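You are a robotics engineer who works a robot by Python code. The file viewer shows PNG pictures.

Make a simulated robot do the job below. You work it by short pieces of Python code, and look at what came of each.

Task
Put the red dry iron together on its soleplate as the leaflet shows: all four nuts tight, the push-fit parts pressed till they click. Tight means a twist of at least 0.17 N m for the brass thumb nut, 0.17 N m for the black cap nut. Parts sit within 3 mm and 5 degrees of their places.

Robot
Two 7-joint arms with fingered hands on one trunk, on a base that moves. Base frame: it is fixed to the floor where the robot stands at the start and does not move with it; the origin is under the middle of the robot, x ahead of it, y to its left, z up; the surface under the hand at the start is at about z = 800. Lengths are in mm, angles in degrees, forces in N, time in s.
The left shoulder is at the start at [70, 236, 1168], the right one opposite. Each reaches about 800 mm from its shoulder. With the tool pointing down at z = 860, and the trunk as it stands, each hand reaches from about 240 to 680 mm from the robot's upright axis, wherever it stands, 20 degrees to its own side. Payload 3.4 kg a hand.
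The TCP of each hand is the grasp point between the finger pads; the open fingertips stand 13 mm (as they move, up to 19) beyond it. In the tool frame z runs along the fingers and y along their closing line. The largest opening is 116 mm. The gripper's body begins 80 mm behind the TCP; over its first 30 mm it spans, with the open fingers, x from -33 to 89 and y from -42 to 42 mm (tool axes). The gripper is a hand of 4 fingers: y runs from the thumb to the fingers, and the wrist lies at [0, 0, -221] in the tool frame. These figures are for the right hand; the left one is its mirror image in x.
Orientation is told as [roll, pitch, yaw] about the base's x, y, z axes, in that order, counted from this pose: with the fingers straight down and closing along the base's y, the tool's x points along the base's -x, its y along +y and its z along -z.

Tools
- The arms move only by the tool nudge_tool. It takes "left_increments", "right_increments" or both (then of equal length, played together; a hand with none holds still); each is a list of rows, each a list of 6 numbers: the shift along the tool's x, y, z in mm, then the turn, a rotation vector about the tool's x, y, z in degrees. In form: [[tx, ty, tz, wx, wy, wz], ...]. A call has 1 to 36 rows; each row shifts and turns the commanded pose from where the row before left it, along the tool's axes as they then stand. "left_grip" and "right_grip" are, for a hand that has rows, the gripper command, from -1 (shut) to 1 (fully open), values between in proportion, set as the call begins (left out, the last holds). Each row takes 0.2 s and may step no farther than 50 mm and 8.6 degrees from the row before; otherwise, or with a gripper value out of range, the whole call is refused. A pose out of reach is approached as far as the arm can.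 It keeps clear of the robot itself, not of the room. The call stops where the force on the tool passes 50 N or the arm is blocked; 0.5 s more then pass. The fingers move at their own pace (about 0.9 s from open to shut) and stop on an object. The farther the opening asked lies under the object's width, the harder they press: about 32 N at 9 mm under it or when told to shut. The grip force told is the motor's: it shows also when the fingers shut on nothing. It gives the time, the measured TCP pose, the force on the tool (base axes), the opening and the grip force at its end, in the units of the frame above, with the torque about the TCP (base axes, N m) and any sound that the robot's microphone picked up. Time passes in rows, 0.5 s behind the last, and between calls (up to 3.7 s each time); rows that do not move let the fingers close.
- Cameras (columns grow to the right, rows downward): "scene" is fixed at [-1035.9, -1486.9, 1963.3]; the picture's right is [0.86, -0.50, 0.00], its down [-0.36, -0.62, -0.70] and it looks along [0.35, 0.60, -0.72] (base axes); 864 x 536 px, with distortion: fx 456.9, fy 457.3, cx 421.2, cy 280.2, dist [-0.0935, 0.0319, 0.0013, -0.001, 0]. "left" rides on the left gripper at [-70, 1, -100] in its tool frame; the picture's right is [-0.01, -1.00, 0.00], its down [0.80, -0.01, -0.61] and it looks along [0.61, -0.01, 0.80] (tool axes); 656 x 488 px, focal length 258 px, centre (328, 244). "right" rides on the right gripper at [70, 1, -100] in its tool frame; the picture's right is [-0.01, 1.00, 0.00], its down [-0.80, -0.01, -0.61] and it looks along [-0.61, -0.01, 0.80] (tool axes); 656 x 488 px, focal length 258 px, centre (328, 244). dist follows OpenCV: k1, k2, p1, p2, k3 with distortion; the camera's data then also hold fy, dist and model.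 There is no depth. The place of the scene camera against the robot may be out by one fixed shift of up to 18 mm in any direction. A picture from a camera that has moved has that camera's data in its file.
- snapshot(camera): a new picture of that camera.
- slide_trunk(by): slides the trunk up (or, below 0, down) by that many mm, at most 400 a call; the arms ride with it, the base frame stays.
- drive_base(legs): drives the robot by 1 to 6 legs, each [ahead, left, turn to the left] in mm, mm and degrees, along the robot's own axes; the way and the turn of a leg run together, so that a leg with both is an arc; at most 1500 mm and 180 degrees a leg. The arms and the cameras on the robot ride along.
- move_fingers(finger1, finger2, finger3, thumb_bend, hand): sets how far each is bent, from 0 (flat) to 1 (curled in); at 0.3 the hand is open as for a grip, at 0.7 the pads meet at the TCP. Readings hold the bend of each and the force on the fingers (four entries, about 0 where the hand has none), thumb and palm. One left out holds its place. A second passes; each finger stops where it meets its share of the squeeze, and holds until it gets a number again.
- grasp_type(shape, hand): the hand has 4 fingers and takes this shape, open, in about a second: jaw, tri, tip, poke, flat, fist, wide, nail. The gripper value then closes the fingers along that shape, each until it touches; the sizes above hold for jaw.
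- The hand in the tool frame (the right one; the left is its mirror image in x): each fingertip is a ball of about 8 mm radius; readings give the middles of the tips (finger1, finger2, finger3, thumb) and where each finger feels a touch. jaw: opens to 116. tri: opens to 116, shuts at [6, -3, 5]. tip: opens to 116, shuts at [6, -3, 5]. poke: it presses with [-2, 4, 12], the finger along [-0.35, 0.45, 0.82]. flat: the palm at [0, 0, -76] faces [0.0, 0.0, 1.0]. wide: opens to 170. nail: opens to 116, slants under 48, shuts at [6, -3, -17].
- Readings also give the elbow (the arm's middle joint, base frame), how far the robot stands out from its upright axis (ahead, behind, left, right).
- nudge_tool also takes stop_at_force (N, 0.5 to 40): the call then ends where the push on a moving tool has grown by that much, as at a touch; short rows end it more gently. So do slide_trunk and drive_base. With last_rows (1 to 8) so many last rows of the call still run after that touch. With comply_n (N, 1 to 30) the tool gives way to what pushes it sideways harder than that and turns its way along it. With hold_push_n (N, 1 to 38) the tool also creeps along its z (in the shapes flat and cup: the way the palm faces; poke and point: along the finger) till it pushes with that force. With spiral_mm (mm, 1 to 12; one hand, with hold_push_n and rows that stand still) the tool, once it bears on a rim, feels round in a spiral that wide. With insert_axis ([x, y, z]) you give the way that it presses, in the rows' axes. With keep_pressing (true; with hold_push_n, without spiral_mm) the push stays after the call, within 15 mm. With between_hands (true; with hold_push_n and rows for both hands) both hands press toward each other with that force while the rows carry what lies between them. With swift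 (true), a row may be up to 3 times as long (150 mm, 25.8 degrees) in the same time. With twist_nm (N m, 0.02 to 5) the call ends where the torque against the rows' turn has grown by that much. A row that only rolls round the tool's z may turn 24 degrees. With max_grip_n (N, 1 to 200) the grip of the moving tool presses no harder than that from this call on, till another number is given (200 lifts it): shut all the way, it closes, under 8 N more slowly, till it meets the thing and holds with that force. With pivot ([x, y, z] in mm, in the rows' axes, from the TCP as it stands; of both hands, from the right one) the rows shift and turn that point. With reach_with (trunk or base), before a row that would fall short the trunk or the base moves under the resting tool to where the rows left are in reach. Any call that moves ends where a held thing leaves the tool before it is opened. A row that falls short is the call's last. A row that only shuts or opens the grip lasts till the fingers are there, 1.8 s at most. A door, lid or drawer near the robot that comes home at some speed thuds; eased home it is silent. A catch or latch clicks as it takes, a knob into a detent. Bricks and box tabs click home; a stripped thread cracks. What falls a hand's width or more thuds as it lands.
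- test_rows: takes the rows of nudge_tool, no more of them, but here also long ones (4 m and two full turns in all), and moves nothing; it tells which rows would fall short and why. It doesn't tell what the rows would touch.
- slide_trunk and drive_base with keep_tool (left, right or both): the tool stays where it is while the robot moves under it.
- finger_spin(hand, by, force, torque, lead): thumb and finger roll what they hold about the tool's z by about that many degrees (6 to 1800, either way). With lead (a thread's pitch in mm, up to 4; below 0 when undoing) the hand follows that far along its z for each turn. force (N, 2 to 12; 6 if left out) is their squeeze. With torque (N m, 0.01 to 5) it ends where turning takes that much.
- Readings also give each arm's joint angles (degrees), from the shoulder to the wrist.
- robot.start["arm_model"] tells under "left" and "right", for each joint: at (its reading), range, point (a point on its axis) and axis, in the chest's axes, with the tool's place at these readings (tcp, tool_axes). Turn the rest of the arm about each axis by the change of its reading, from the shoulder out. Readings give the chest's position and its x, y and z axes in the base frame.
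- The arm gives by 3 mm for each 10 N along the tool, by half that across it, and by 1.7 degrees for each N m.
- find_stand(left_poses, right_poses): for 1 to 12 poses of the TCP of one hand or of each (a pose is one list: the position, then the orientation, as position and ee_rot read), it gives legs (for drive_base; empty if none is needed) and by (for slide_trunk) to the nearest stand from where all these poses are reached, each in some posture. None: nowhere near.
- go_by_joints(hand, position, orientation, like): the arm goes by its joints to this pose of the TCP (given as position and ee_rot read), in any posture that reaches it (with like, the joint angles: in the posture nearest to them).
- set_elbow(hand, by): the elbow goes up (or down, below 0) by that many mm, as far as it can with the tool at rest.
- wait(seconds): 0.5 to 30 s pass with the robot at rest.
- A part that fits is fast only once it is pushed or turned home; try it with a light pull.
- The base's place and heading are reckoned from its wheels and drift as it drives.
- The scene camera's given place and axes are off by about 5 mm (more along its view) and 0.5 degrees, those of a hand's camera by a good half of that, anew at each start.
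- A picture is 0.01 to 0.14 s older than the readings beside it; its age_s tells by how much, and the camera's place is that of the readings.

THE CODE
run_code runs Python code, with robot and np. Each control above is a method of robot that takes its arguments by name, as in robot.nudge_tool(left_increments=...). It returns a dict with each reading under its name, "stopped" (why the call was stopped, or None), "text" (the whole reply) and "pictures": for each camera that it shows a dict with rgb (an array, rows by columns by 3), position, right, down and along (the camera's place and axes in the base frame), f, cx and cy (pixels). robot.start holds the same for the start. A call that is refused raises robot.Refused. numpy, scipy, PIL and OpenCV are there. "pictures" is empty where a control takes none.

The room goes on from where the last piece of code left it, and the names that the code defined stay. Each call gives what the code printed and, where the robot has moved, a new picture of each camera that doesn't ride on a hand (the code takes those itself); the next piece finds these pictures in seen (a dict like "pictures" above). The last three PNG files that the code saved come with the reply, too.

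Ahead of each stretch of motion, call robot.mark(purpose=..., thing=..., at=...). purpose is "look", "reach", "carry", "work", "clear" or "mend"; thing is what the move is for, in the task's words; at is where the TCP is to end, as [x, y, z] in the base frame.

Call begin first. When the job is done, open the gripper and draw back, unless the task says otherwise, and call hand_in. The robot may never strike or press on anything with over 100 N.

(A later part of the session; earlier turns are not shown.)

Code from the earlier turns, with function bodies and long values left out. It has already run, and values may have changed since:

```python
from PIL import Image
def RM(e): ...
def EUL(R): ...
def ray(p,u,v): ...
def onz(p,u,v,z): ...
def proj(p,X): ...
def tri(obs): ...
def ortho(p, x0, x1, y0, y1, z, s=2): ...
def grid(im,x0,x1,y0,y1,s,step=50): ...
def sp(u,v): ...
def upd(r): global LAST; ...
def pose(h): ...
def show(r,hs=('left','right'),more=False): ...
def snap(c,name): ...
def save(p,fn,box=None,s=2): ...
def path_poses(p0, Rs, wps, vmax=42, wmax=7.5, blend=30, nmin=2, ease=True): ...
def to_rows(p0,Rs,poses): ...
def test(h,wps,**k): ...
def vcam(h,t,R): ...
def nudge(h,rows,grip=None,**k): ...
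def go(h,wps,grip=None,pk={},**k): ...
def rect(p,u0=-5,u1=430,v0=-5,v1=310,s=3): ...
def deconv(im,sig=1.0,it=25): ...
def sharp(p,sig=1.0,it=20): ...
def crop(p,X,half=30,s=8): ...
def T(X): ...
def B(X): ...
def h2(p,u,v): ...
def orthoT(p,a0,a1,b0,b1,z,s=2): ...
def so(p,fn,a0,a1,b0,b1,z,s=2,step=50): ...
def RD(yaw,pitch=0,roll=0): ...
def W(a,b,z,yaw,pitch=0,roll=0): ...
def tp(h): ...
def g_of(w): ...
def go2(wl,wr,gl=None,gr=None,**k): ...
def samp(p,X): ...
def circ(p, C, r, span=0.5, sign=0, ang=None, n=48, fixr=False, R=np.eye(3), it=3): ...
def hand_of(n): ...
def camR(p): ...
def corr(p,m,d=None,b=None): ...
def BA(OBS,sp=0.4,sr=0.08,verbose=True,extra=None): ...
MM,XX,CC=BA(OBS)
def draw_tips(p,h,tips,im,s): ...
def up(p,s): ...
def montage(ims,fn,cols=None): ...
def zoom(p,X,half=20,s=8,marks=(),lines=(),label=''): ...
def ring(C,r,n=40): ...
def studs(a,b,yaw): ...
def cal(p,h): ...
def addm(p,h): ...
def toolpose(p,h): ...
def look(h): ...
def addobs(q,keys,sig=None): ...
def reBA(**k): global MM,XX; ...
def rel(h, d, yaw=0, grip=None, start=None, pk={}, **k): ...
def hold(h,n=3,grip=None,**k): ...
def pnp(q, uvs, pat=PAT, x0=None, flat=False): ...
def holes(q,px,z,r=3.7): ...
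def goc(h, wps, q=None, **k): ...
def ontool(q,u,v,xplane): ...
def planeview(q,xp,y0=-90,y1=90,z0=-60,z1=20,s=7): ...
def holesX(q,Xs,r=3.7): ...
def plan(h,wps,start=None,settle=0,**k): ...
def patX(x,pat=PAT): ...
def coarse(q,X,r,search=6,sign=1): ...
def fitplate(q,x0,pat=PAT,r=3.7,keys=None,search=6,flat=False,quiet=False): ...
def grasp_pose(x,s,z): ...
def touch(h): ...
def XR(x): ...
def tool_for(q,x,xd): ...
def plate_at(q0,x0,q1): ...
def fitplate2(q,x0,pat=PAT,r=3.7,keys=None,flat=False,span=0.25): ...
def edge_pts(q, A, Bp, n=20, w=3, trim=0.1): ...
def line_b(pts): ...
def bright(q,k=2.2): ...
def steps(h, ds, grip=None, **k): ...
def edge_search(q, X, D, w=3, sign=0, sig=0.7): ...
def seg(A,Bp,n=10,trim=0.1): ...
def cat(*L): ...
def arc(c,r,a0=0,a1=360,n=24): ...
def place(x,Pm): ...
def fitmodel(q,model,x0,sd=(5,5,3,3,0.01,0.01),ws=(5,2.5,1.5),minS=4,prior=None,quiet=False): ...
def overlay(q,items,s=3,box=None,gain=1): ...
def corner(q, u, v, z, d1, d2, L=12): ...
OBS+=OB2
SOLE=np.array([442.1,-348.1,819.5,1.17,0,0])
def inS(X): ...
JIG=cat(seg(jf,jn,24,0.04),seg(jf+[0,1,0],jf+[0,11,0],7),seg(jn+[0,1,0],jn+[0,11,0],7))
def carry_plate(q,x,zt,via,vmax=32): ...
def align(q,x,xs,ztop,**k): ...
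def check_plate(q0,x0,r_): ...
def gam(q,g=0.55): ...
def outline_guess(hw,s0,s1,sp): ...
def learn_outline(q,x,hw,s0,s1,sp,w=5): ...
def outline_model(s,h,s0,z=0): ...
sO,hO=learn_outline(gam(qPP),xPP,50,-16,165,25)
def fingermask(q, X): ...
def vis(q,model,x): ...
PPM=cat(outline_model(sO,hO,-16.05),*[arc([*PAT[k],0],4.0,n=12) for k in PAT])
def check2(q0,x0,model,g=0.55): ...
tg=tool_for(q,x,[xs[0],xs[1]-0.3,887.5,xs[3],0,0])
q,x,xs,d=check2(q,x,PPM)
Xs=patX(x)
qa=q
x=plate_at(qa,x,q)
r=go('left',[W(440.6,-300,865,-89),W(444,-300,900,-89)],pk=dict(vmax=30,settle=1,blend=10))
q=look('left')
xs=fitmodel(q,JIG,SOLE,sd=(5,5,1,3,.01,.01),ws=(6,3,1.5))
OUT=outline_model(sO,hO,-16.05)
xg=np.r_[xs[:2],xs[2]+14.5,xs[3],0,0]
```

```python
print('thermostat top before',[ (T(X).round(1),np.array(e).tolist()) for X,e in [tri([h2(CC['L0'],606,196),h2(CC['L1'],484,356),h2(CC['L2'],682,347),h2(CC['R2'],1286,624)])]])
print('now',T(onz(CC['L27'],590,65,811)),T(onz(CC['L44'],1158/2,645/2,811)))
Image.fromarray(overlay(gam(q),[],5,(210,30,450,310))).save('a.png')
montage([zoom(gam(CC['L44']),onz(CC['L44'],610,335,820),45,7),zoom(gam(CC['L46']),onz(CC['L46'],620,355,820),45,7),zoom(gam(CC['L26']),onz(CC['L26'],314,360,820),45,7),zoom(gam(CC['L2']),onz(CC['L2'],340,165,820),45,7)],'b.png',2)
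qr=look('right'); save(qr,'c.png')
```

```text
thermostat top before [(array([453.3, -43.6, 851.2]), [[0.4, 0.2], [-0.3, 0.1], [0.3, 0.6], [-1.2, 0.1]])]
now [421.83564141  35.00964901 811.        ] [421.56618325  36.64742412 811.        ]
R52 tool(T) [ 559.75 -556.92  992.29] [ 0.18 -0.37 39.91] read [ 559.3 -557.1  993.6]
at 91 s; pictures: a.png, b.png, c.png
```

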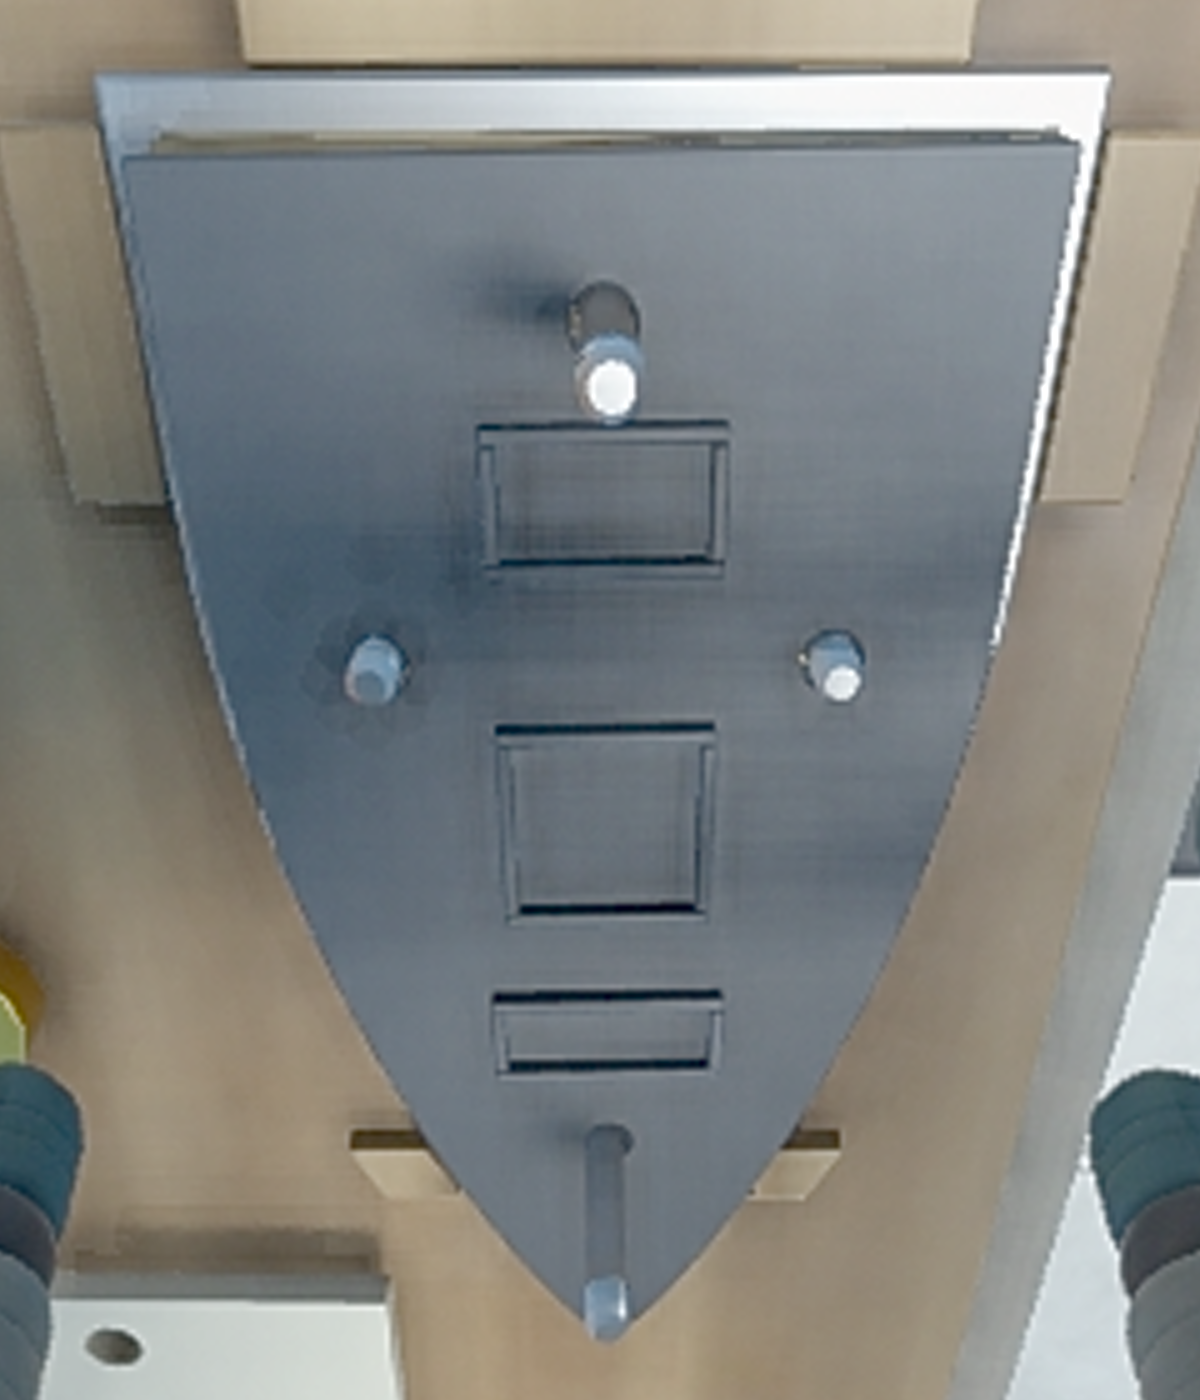

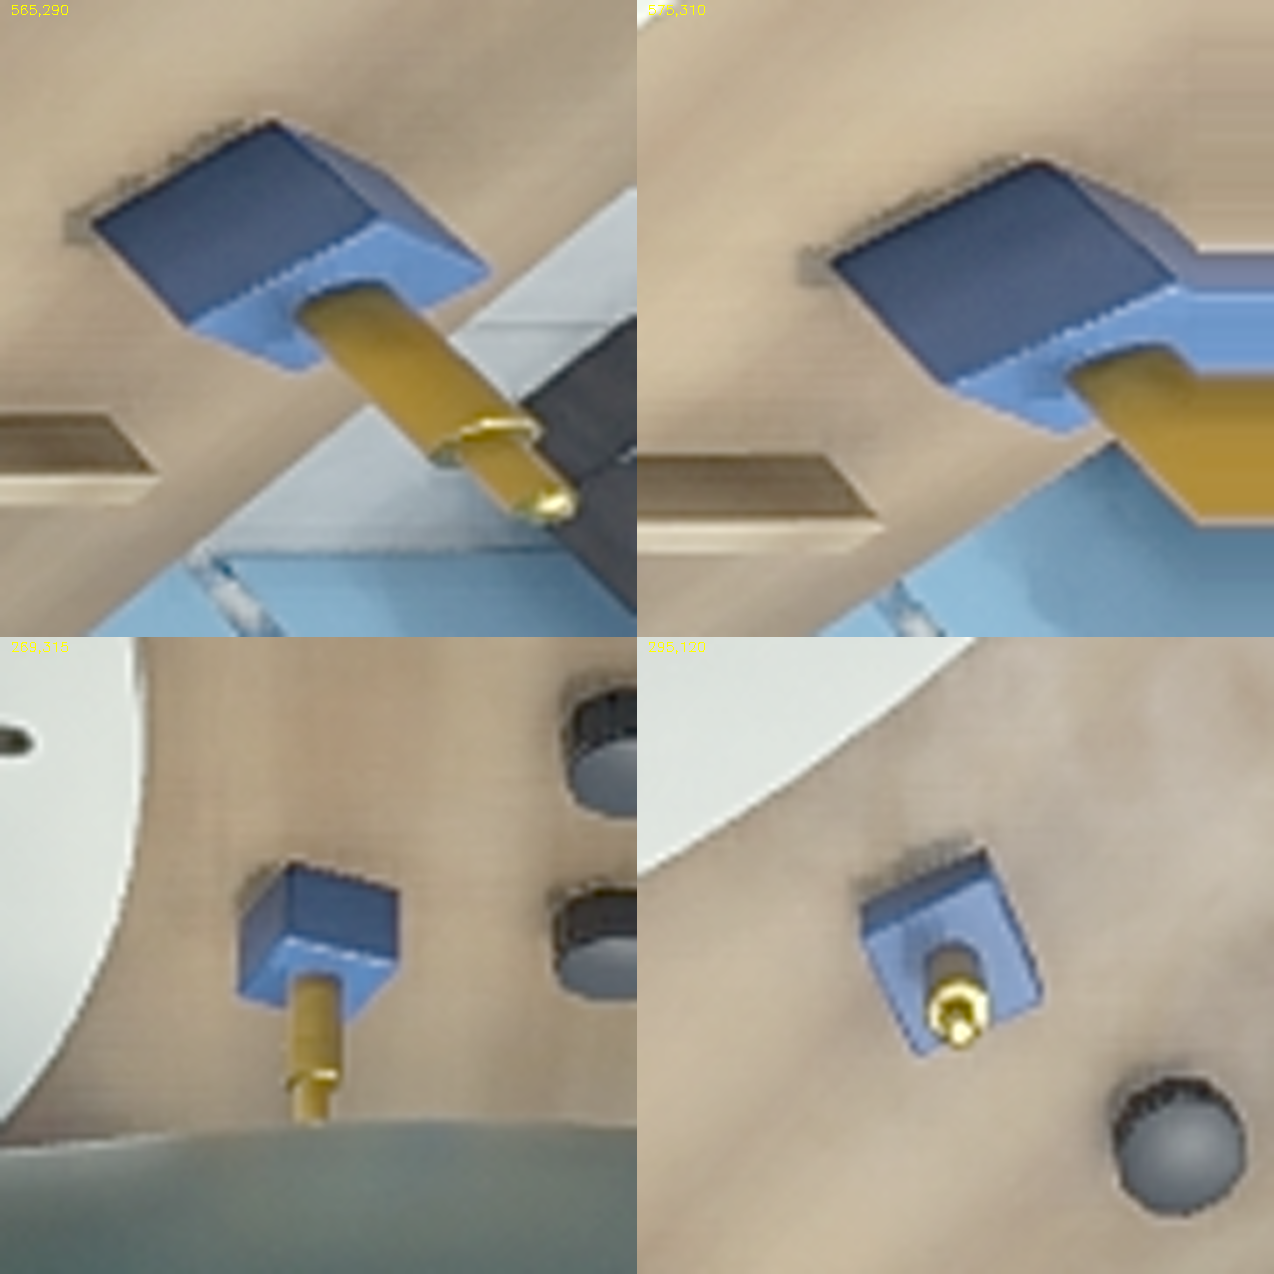

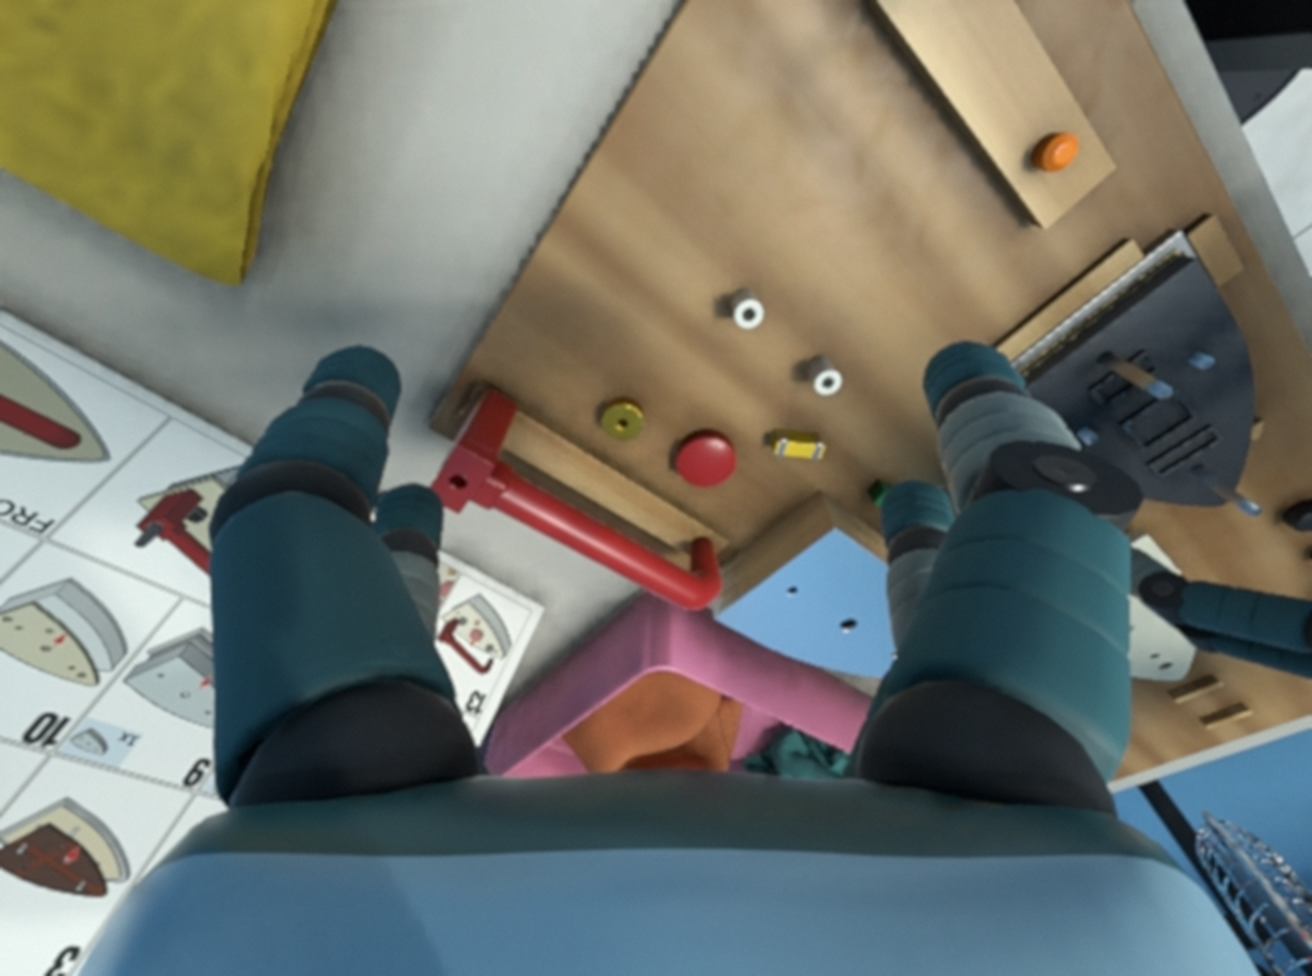

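```python
robot.mark(purpose='reach',thing='brass thumb nut',at=B([546,-243.6,826]).round().tolist())
r=upd(robot.grasp_type(shape='tip',hand='left')); show(r,['left'],True); print(r['left_bend'])
q=look('left'); save(q,'a.png')
```

```text
t 92.0 stopped: None
  left pos [485.3, -218.5, 898.1] rot [0.0, -0.1, -79.4] F [-0.4, -0.3, -0.7] T [-0.03, -0.01, -0.03] w 114.3 gf 0.2
    tips [[-18.5, 66.2, 3.7], [19.0, 66.4, 5.1], [19.0, -65.7, 4.4], [-18.6, -66.2, 4.2]] ff [0.1, 0.1, 0.1, 0.0, 0.1, 0.1] q [80.4, -3.9, -90.9, 93.0, -99.7, 90.0, -82.2]
[0.3, 0.3, 0.3, 0.31]
L53 tool(T) [ 443.35 -298.55  898.38] [ -0.1   -0.21 -89.21] read [ 441.  -297.9  898.1]
at 92 s; pictures: scene, a.png
```

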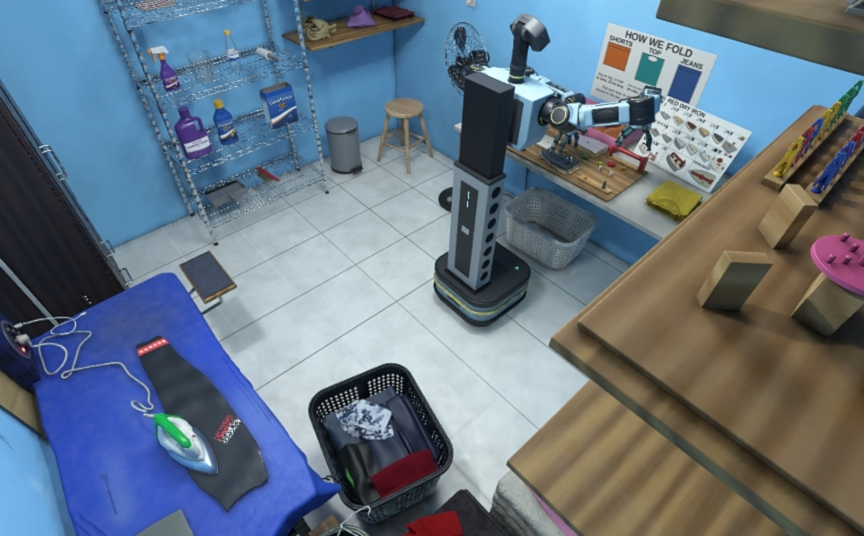

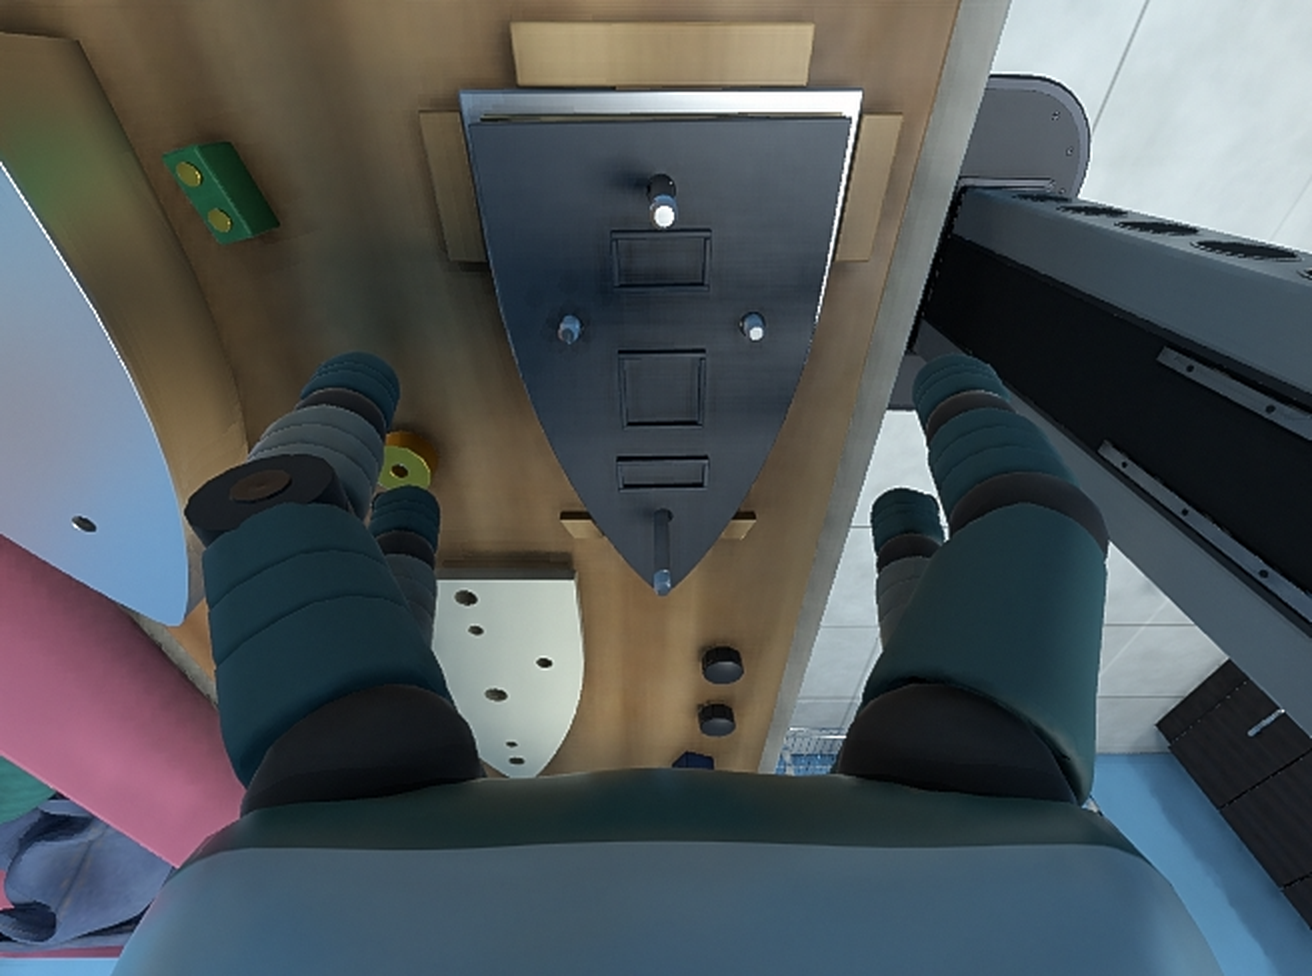

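```python
r=go('left',[W(500,-275,900,-80),W(544,-240,872,-65)],grip=g_of(40),pk=dict(settle=1,vmax=30)); show(r,['left'],True); print(r['left_bend'])
q=look('left'); save(q,'a.png')
```

```text
t 94.0 stopped: None
  left pos [578.4, -144.1, 872.8] rot [-0.1, 0.2, -55.1] F [0.0, -0.2, -0.5] T [-0.01, 0.0, -0.01] w 39.4 gf 0.0
    tips [[-19.0, 28.2, 4.4], [19.5, 27.3, 4.9], [17.9, -26.8, 5.3], [-18.8, -27.8, 4.2]] ff [0.0, 0.0, 0.1, 0.0, 0.1, 0.0] q [79.0, 4.9, -90.8, 82.3, -100.6, 86.8, -77.1]
  | left joints allow a turn about the tool's z of: [90.0, -270.0]
[0.57, 0.57, 0.57, 0.56]
L54 tool(T) [ 547.35 -240.25  872.6 ] [ -0.11   0.21 -64.94] read [ 545.4 -240.4  872.8]
at 94 s; pictures: scene, a.png
```

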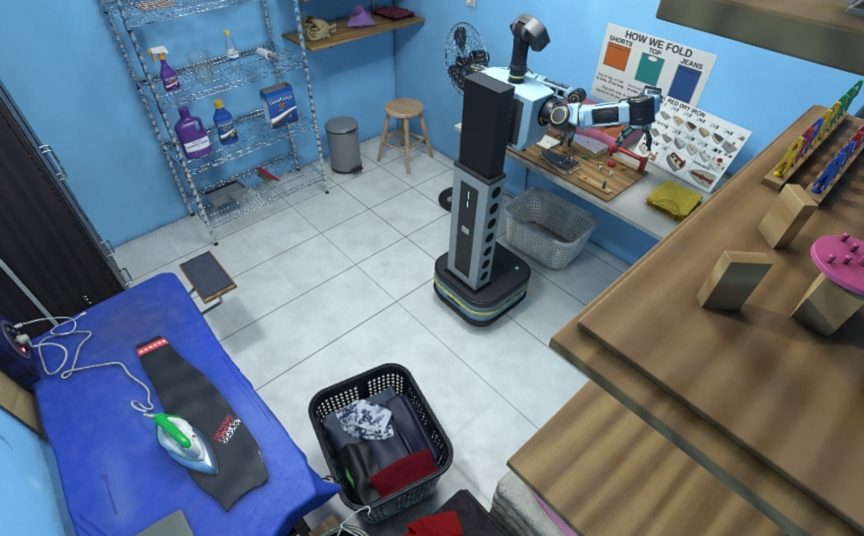

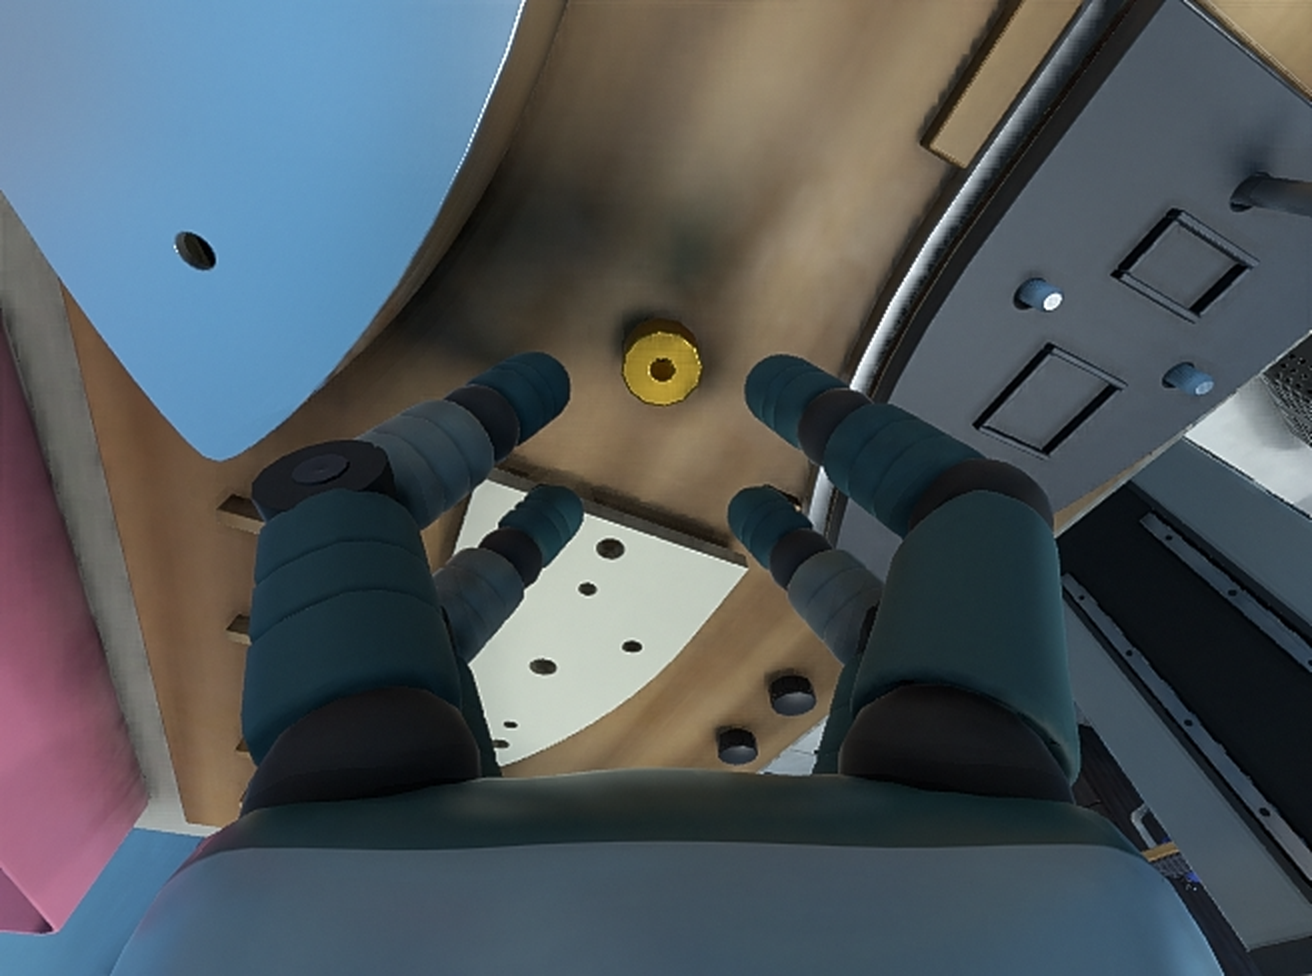

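```python
C,rr,e=circ(q,onz(q,662/2-.25,369/2-.25,823.5),3.3,0.4,1); print('hole',T(C).round(2),rr,e); OBS.append(('br1',q['name'],proj(q,C),0.25))
C2,rr,e=circ(q,C,12,0.2,-1); print('rim',T(C2).round(2),rr,e)
for k,uv in dict(ft=(1050.5,300),nt=(1203,386),tp3=(543,666),tp4=(632,646),tp5=(587,589),cvt=(195,250)).items(): OBS.append((k,'L54',np.array(uv)/2-.25,0.4))
for k,uv in dict(ft=(567,333.5),nt=(756,332),rt=(664,215),br1=(398.5,471),tp3=(495,695),tp4=(544,663),tp5=(476,631),cvt=(82,524),g1=(188,173),g2=(218,218)).items(): OBS.append((k,'L51',np.array(uv)/2-.25,0.4))
reBA(sp=0.9,sr=0.1,verbose=False); print(MM)
for k in ('br1','br2','ft','nt','rt','jf','jn'): print(k,T(XX[k]).round(2))
q=CC['L54']; C=XX['br1']
montage([zoom(gam(q),C,30,14,lines=[ring(C,12),ring(C-[0,0,12],12)]),zoom(gam(q),XX['ft']-[0,0,4],18,23)],'a.png')
print('knuckle',ontool(q,322/2,467/2,-28))
```

```text
hole [ 546.49 -243.04  823.5 ] 3.8938838833717577 0.11164644453126371
rim [ 546.57 -243.03  823.5 ] 11.795111699714875 0.08923477632116317
{'left': array([ 0.33925214, -0.65589039, -0.33544954,  0.11321049, -0.08638094,  0.16896283, -0.00010004]), 'right': array([-0.90950114,  2.17533884,  1.37405223,  0.36522001, -0.12888206,  0.04821643,  0.00005573])}
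br1 [ 546.52 -244.18  825.87]
br2 [ 639.11 -517.53  824.13]
ft [ 470.77 -308.87  842.3 ]
nt [ 412.53 -310.3   842.49]
rt [ 442.29 -347.65  875.07]
jf [ 482.82 -382.85  817.79]
jn [ 403.3  -384.47  817.78]
knuckle [-28.          46.61103287 -40.69787573]
at 94 s; pictures: a.png
```

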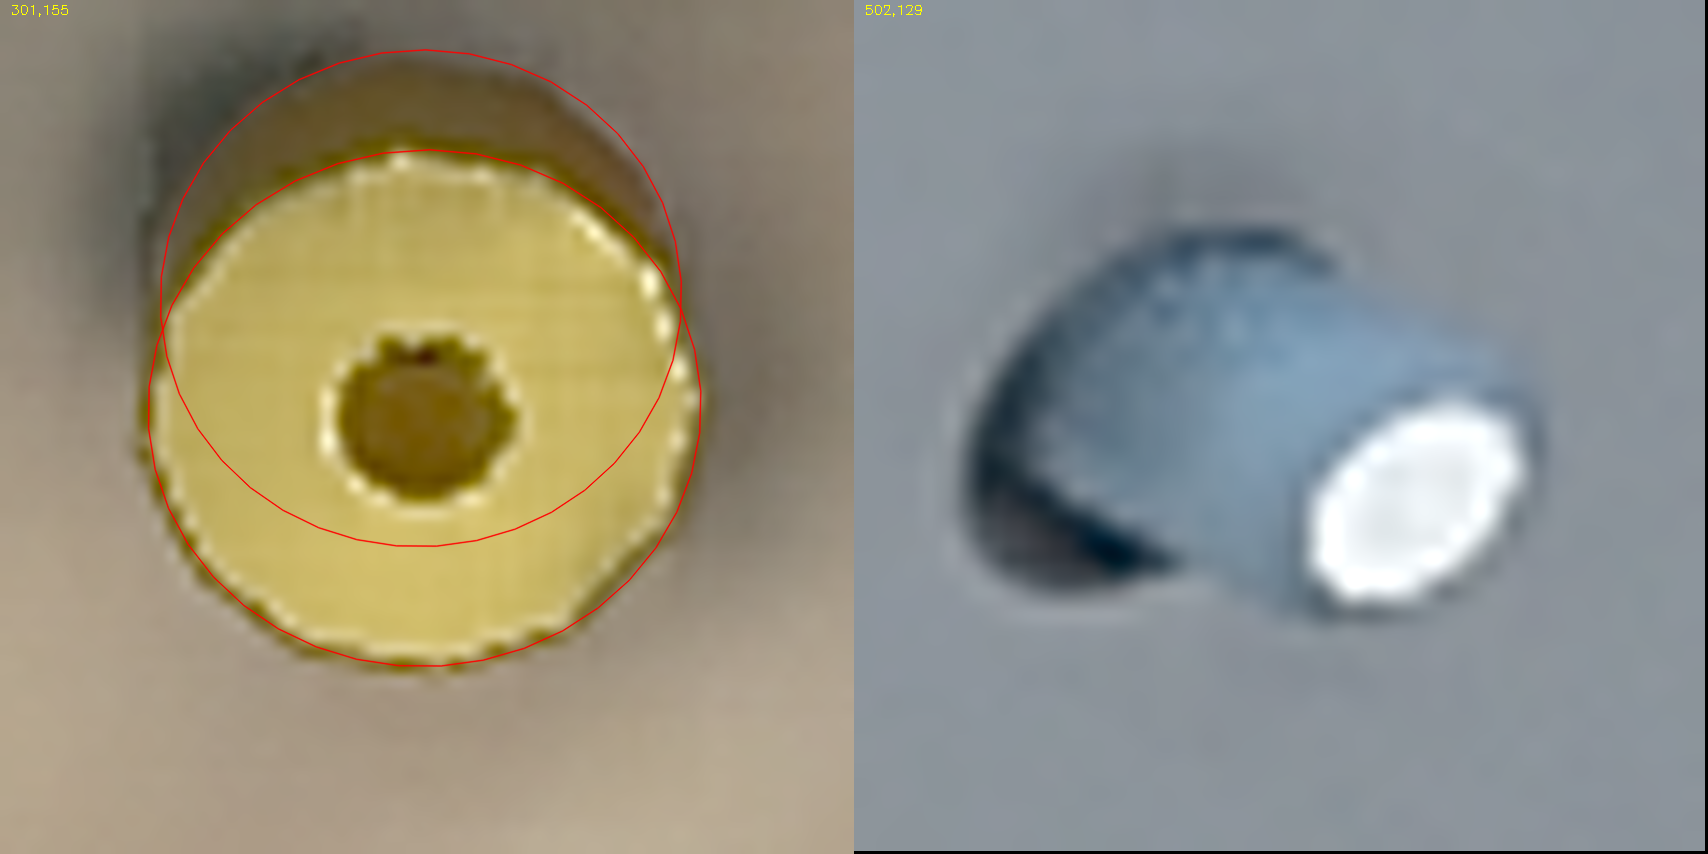

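```python
PIN={'left':np.array([-19.,0,0]),'right':np.array([19.,0,0])}
def WP(h,a,b,z,yaw,pin=None,pitch=0,roll=0):
    R=RD(yaw,pitch,roll); return (B([a,b,z])-R@(PIN[h] if pin is None else np.array(pin,float)),R)
r=goc('left',[WP('left',546.5,-244,868,-30),WP('left',546.5,-244,846,0)],q,pk=dict(settle=1,vmax=20,blend=10),grip=g_of(36)); show(r,['left'],True)
q=look('left'); save(q,'a.png')
def intool(q,X): return q['tool'][1].T@(X-q['tool'][0])
def nutfit(q,C0,R=11.9,rh=3.8,search=5,quiet=False,ang=None):
    # centre of the nut's top from its hole; height from the rim's radius
    C=coarse(q,C0,rh,search); C,r1,e1=circ(q,C,rh,0.35,1)
    C2,r2,e2=circ(q,C,R,0.15,0,ang=ang)
    k=R/r2; Cz=q['position']+(C-q['position'])*k
    if not quiet: print('nut',T(C).round(2),'rim',T(C2).round(2),'r %.2f %.2f e %.2f %.2f'%(r1,r2,e1,e2),'scaled',T(Cz).round(2),'in tool',intool(q,C).round(2))
    return C
C=nutfit(q,B([546.5,-244,824.5]))
```

```text
t 96.8 stopped: None
  left pos [560.1, -151.6, 845.6] rot [0.1, -0.1, 10.1] F [0.0, 0.9, -0.5] T [0.01, 0.02, 0.02] w 35.8 gf 0.0
    tips [[-18.9, 25.5, 5.3], [18.7, 25.8, 3.9], [19.6, -26.0, 4.8], [-18.9, -26.2, 4.7]] ff [0.0, 0.0, 0.0, 0.0, 0.0, 0.1] q [72.9, 5.0, -89.2, 85.2, -107.1, 87.9, -9.4]
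  | left joints allow a turn about the tool's z of: [160.0, -210.0]
L55 tool(T) [ 527.36 -244.62  845.92] [ 0.13 -0.09  0.36] read [ 526.1 -244.7  845.6]
nut [ 546.33 -245.21  824.5 ] rim [ 546.79 -245.23  824.5 ] r 3.89 11.78 e 0.18 0.17 scaled [ 545.82 -245.23  823.3 ] in tool [-18.92  -0.76  21.45]
at 97 s; pictures: scene, a.png
```

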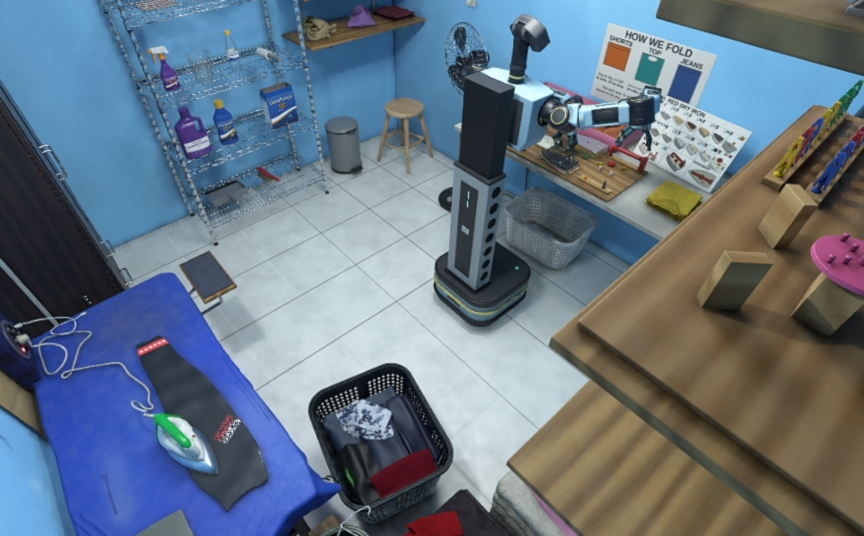

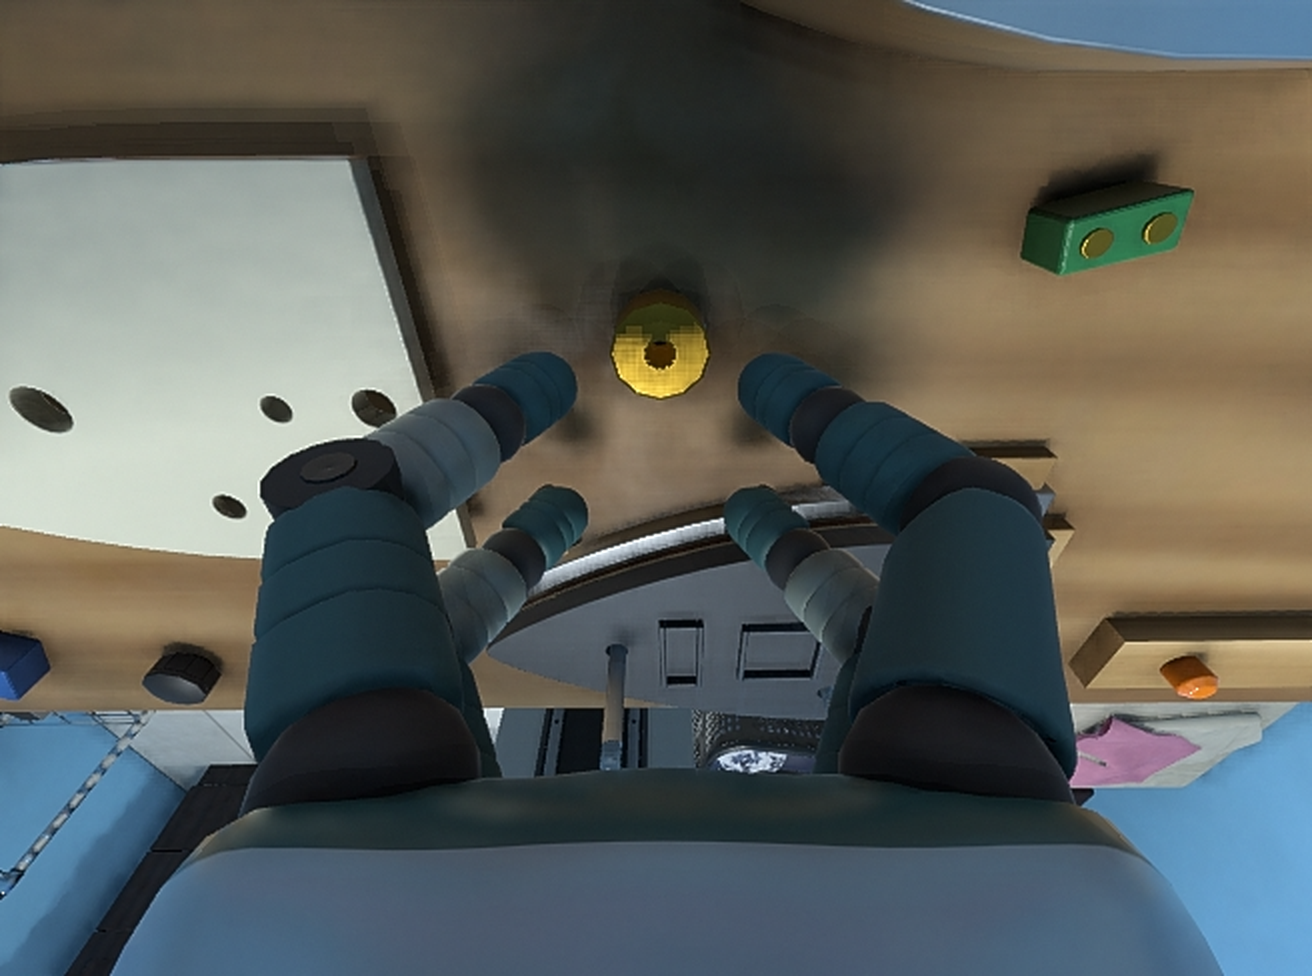

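```python
rows=[[0,-0.6,4,0,0,0],[0,0,5,0,0,0],[0,0,5,0,0,0],[0,0,3,0,0,0]]+[[0,0,1.5,0,0,0]]*6+[[0,0,-1.5,0,0,0]]
r=nudge('left',rows,stop_at_force=2,last_rows=1); show(r,['left'],True)
q=look('left'); C=nutfit(q,C); save(q,'a.png')
```

```text
t 99.5 stopped: None
  left pos [561.0, -152.1, 828.0] rot [0.1, -0.1, 10.1] F [-0.9, -0.4, 0.7] T [-0.01, -0.02, 0.01] w 35.8 gf 0.1
    tips [[-18.9, 25.5, 5.3], [18.7, 25.8, 3.9], [19.6, -26.0, 4.8], [-18.9, -26.2, 4.7]] ff [0.1, 0.0, 0.0, 0.0, 0.1, 0.0] q [71.5, 4.4, -90.6, 83.4, -108.4, 85.9, -10.0]
  | left joints allow a turn about the tool's z of: [160.0, -200.0]
  | a touch in row 8; it went on from row 11
L56 tool(T) [ 527.22 -244.98  827.54] [ 0.12 -0.    0.3 ] read [ 526.9 -245.4  828. ]
nut [ 541.22 -244.09  824.5 ] rim [ 543.15 -244.54  824.5 ] r 3.96 11.01 e 0.40 0.37 scaled [ 536.69 -244.09  816.17] in tool [-14.     0.81   3.04]
at 99 s; pictures: scene, a.png
```

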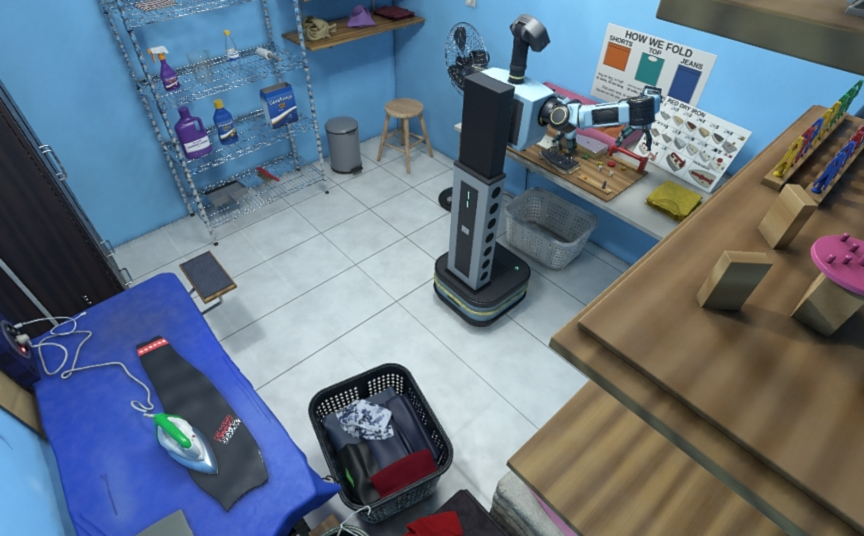

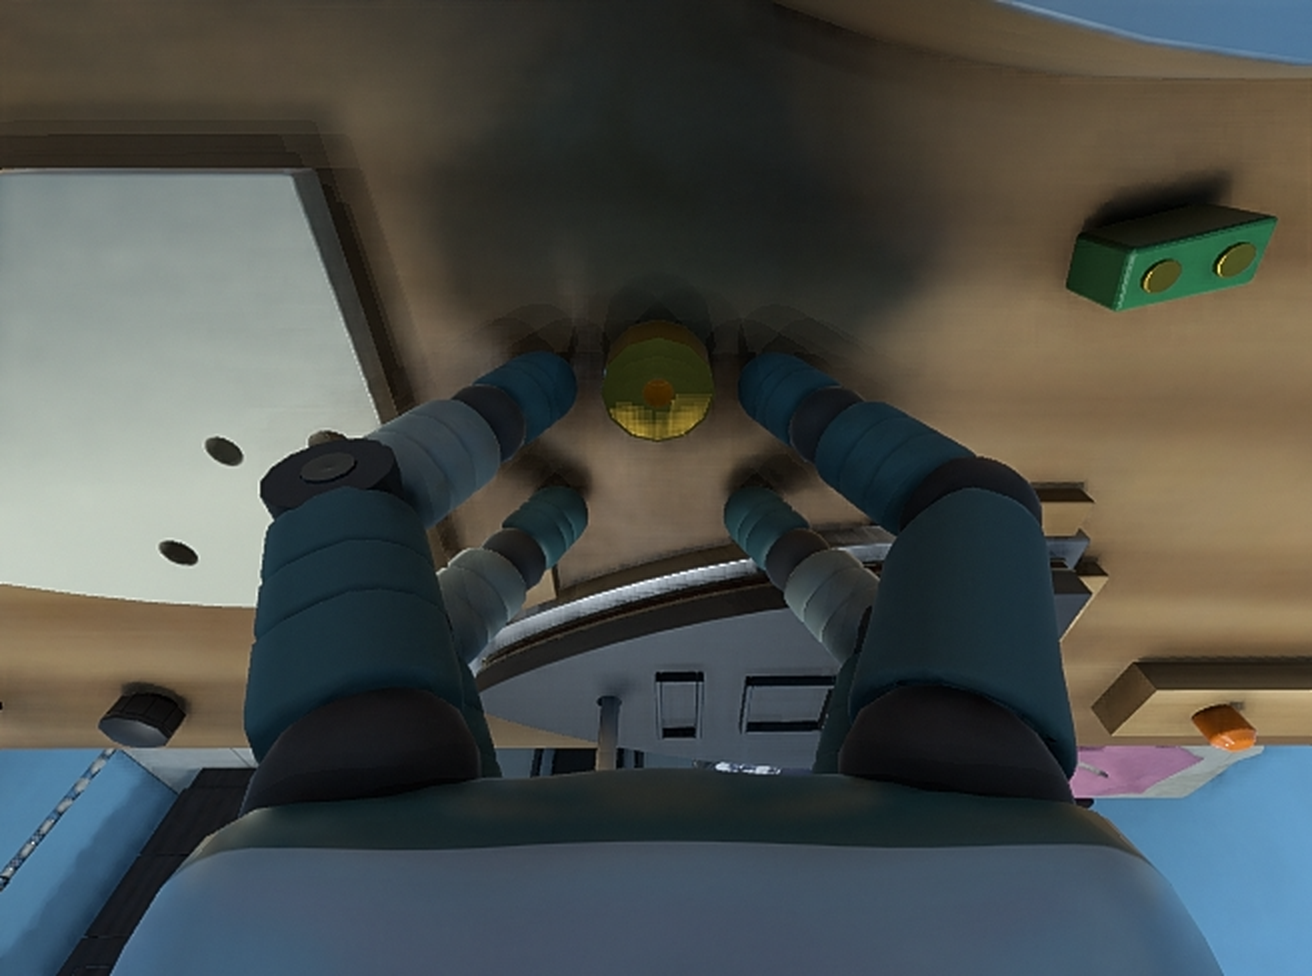

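```python
def cyl_model(q,C,R,H,rh=None,n=14,top_full=False,half=80):
    d=T(C-q['position']); az=np.degrees(np.arctan2(d[1],d[0]))
    L=[arc([0,0,0],R,az-half,az+half,n),arc([0,0,-H],R,az+180-half+15,az+180+half-15,n)]
    if top_full: L.append(arc([0,0,0],R,az+110,az+250,n))
    if rh: L.append(arc([0,0,0],rh,n=12))
    return cat(*L)
def cylfit(q,C,R,H,rh=None,sdz=1.5,tilt=0.01,ws=(5,2.5,1.5),g=0.55,mask=True,**k):
    M=cyl_model(q,C,R,H,rh,**k); x0=np.r_[T(C),0,0,0]
    if mask: M=vis2(q,M,x0)
    x=fitmodel(gam(q,g),M,x0,sd=(5,5,sdz,0.01,tilt,tilt),ws=ws); C=B(x[:3]); print('   in tool',intool(q,C).round(2))
    return C,place(x,M[0])
def vis2(q,model,x):
    X=place(x,model[0]); t,R=q['tool']; ok=np.ones(len(X),bool); d=X-q['position']; L=np.linalg.norm(d,axis=1); d/=L[:,None]
    for tip in q['tips']:
        kn=np.array([tip[0],np.sign(tip[1])*(40+0.27*abs(tip[1])),-42])
        for f in np.linspace(0,1,10):
            v=t+R@(tip+(kn-tip)*f)-q['position']; s=np.clip(d@v,0,L); ok&=np.linalg.norm(v-d*s[:,None],axis=1)>8.3+4*f
    ok&=proj(q,X)[:,1]<378
    return model[0][ok],model[1][ok]
C,pts=cylfit(q,B([546.3,-245,824.5]),11.9,11.3,3.8)
im0=overlay(gam(q),[pts],6,(270,140,390,240))
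r=nudge('left',[[0,0,0.8,0,0,0]]+[[0]*6]*4,grip=g_of(12),max_grip_n=6); show(r,['left'],True); touch('left')
q=look('left'); C,pts=cylfit(q,C,11.9,11.3,3.8); montage([im0,overlay(gam(q),[pts],6,(270,140,390,240))],'a.png'); save(q,'b.png')
```

```text
fit [ 545.68 -245.04  825.01    0.      0.     -0.  ] n 40/40 med 0.26 px, out 5
   in tool [-18.46  -0.16   2.53]
t 101.1 stopped: None
  left pos [560.0, -152.1, 827.4] rot [0.1, -0.1, 10.1] F [0.0, 1.1, 1.8] T [0.04, -0.02, 0.0] w 19.2 gf 2.6
    tips [[-19.4, 19.0, 5.3], [18.9, 13.1, 3.4], [19.3, -12.8, 3.3], [-18.4, -18.4, 5.1]] ff [4.2, 0.1, 0.0, 0.0, 3.9, 0.0] q [71.4, 4.4, -90.7, 83.4, -108.5, 85.9, -9.9]
  | left joints allow a turn about the tool's z of: [160.0, -200.0]
   touch [[-20.2, 13.4, 5.0], None, None, [-19.8, -12.6, 5.1]] mean F [0.46, 0.04, 1.67]
L57 tool(T) [ 526.93 -245.04  827.89] [ 0.17 -0.2   0.34] read [ 525.9 -245.2  827.4]
fit [ 546.13 -244.67  826.35    0.      0.     -0.  ] n 38/38 med 0.36 px, out 10
   in tool [-19.2    0.25   1.61]
at 101 s; pictures: scene, a.png, b.png
```

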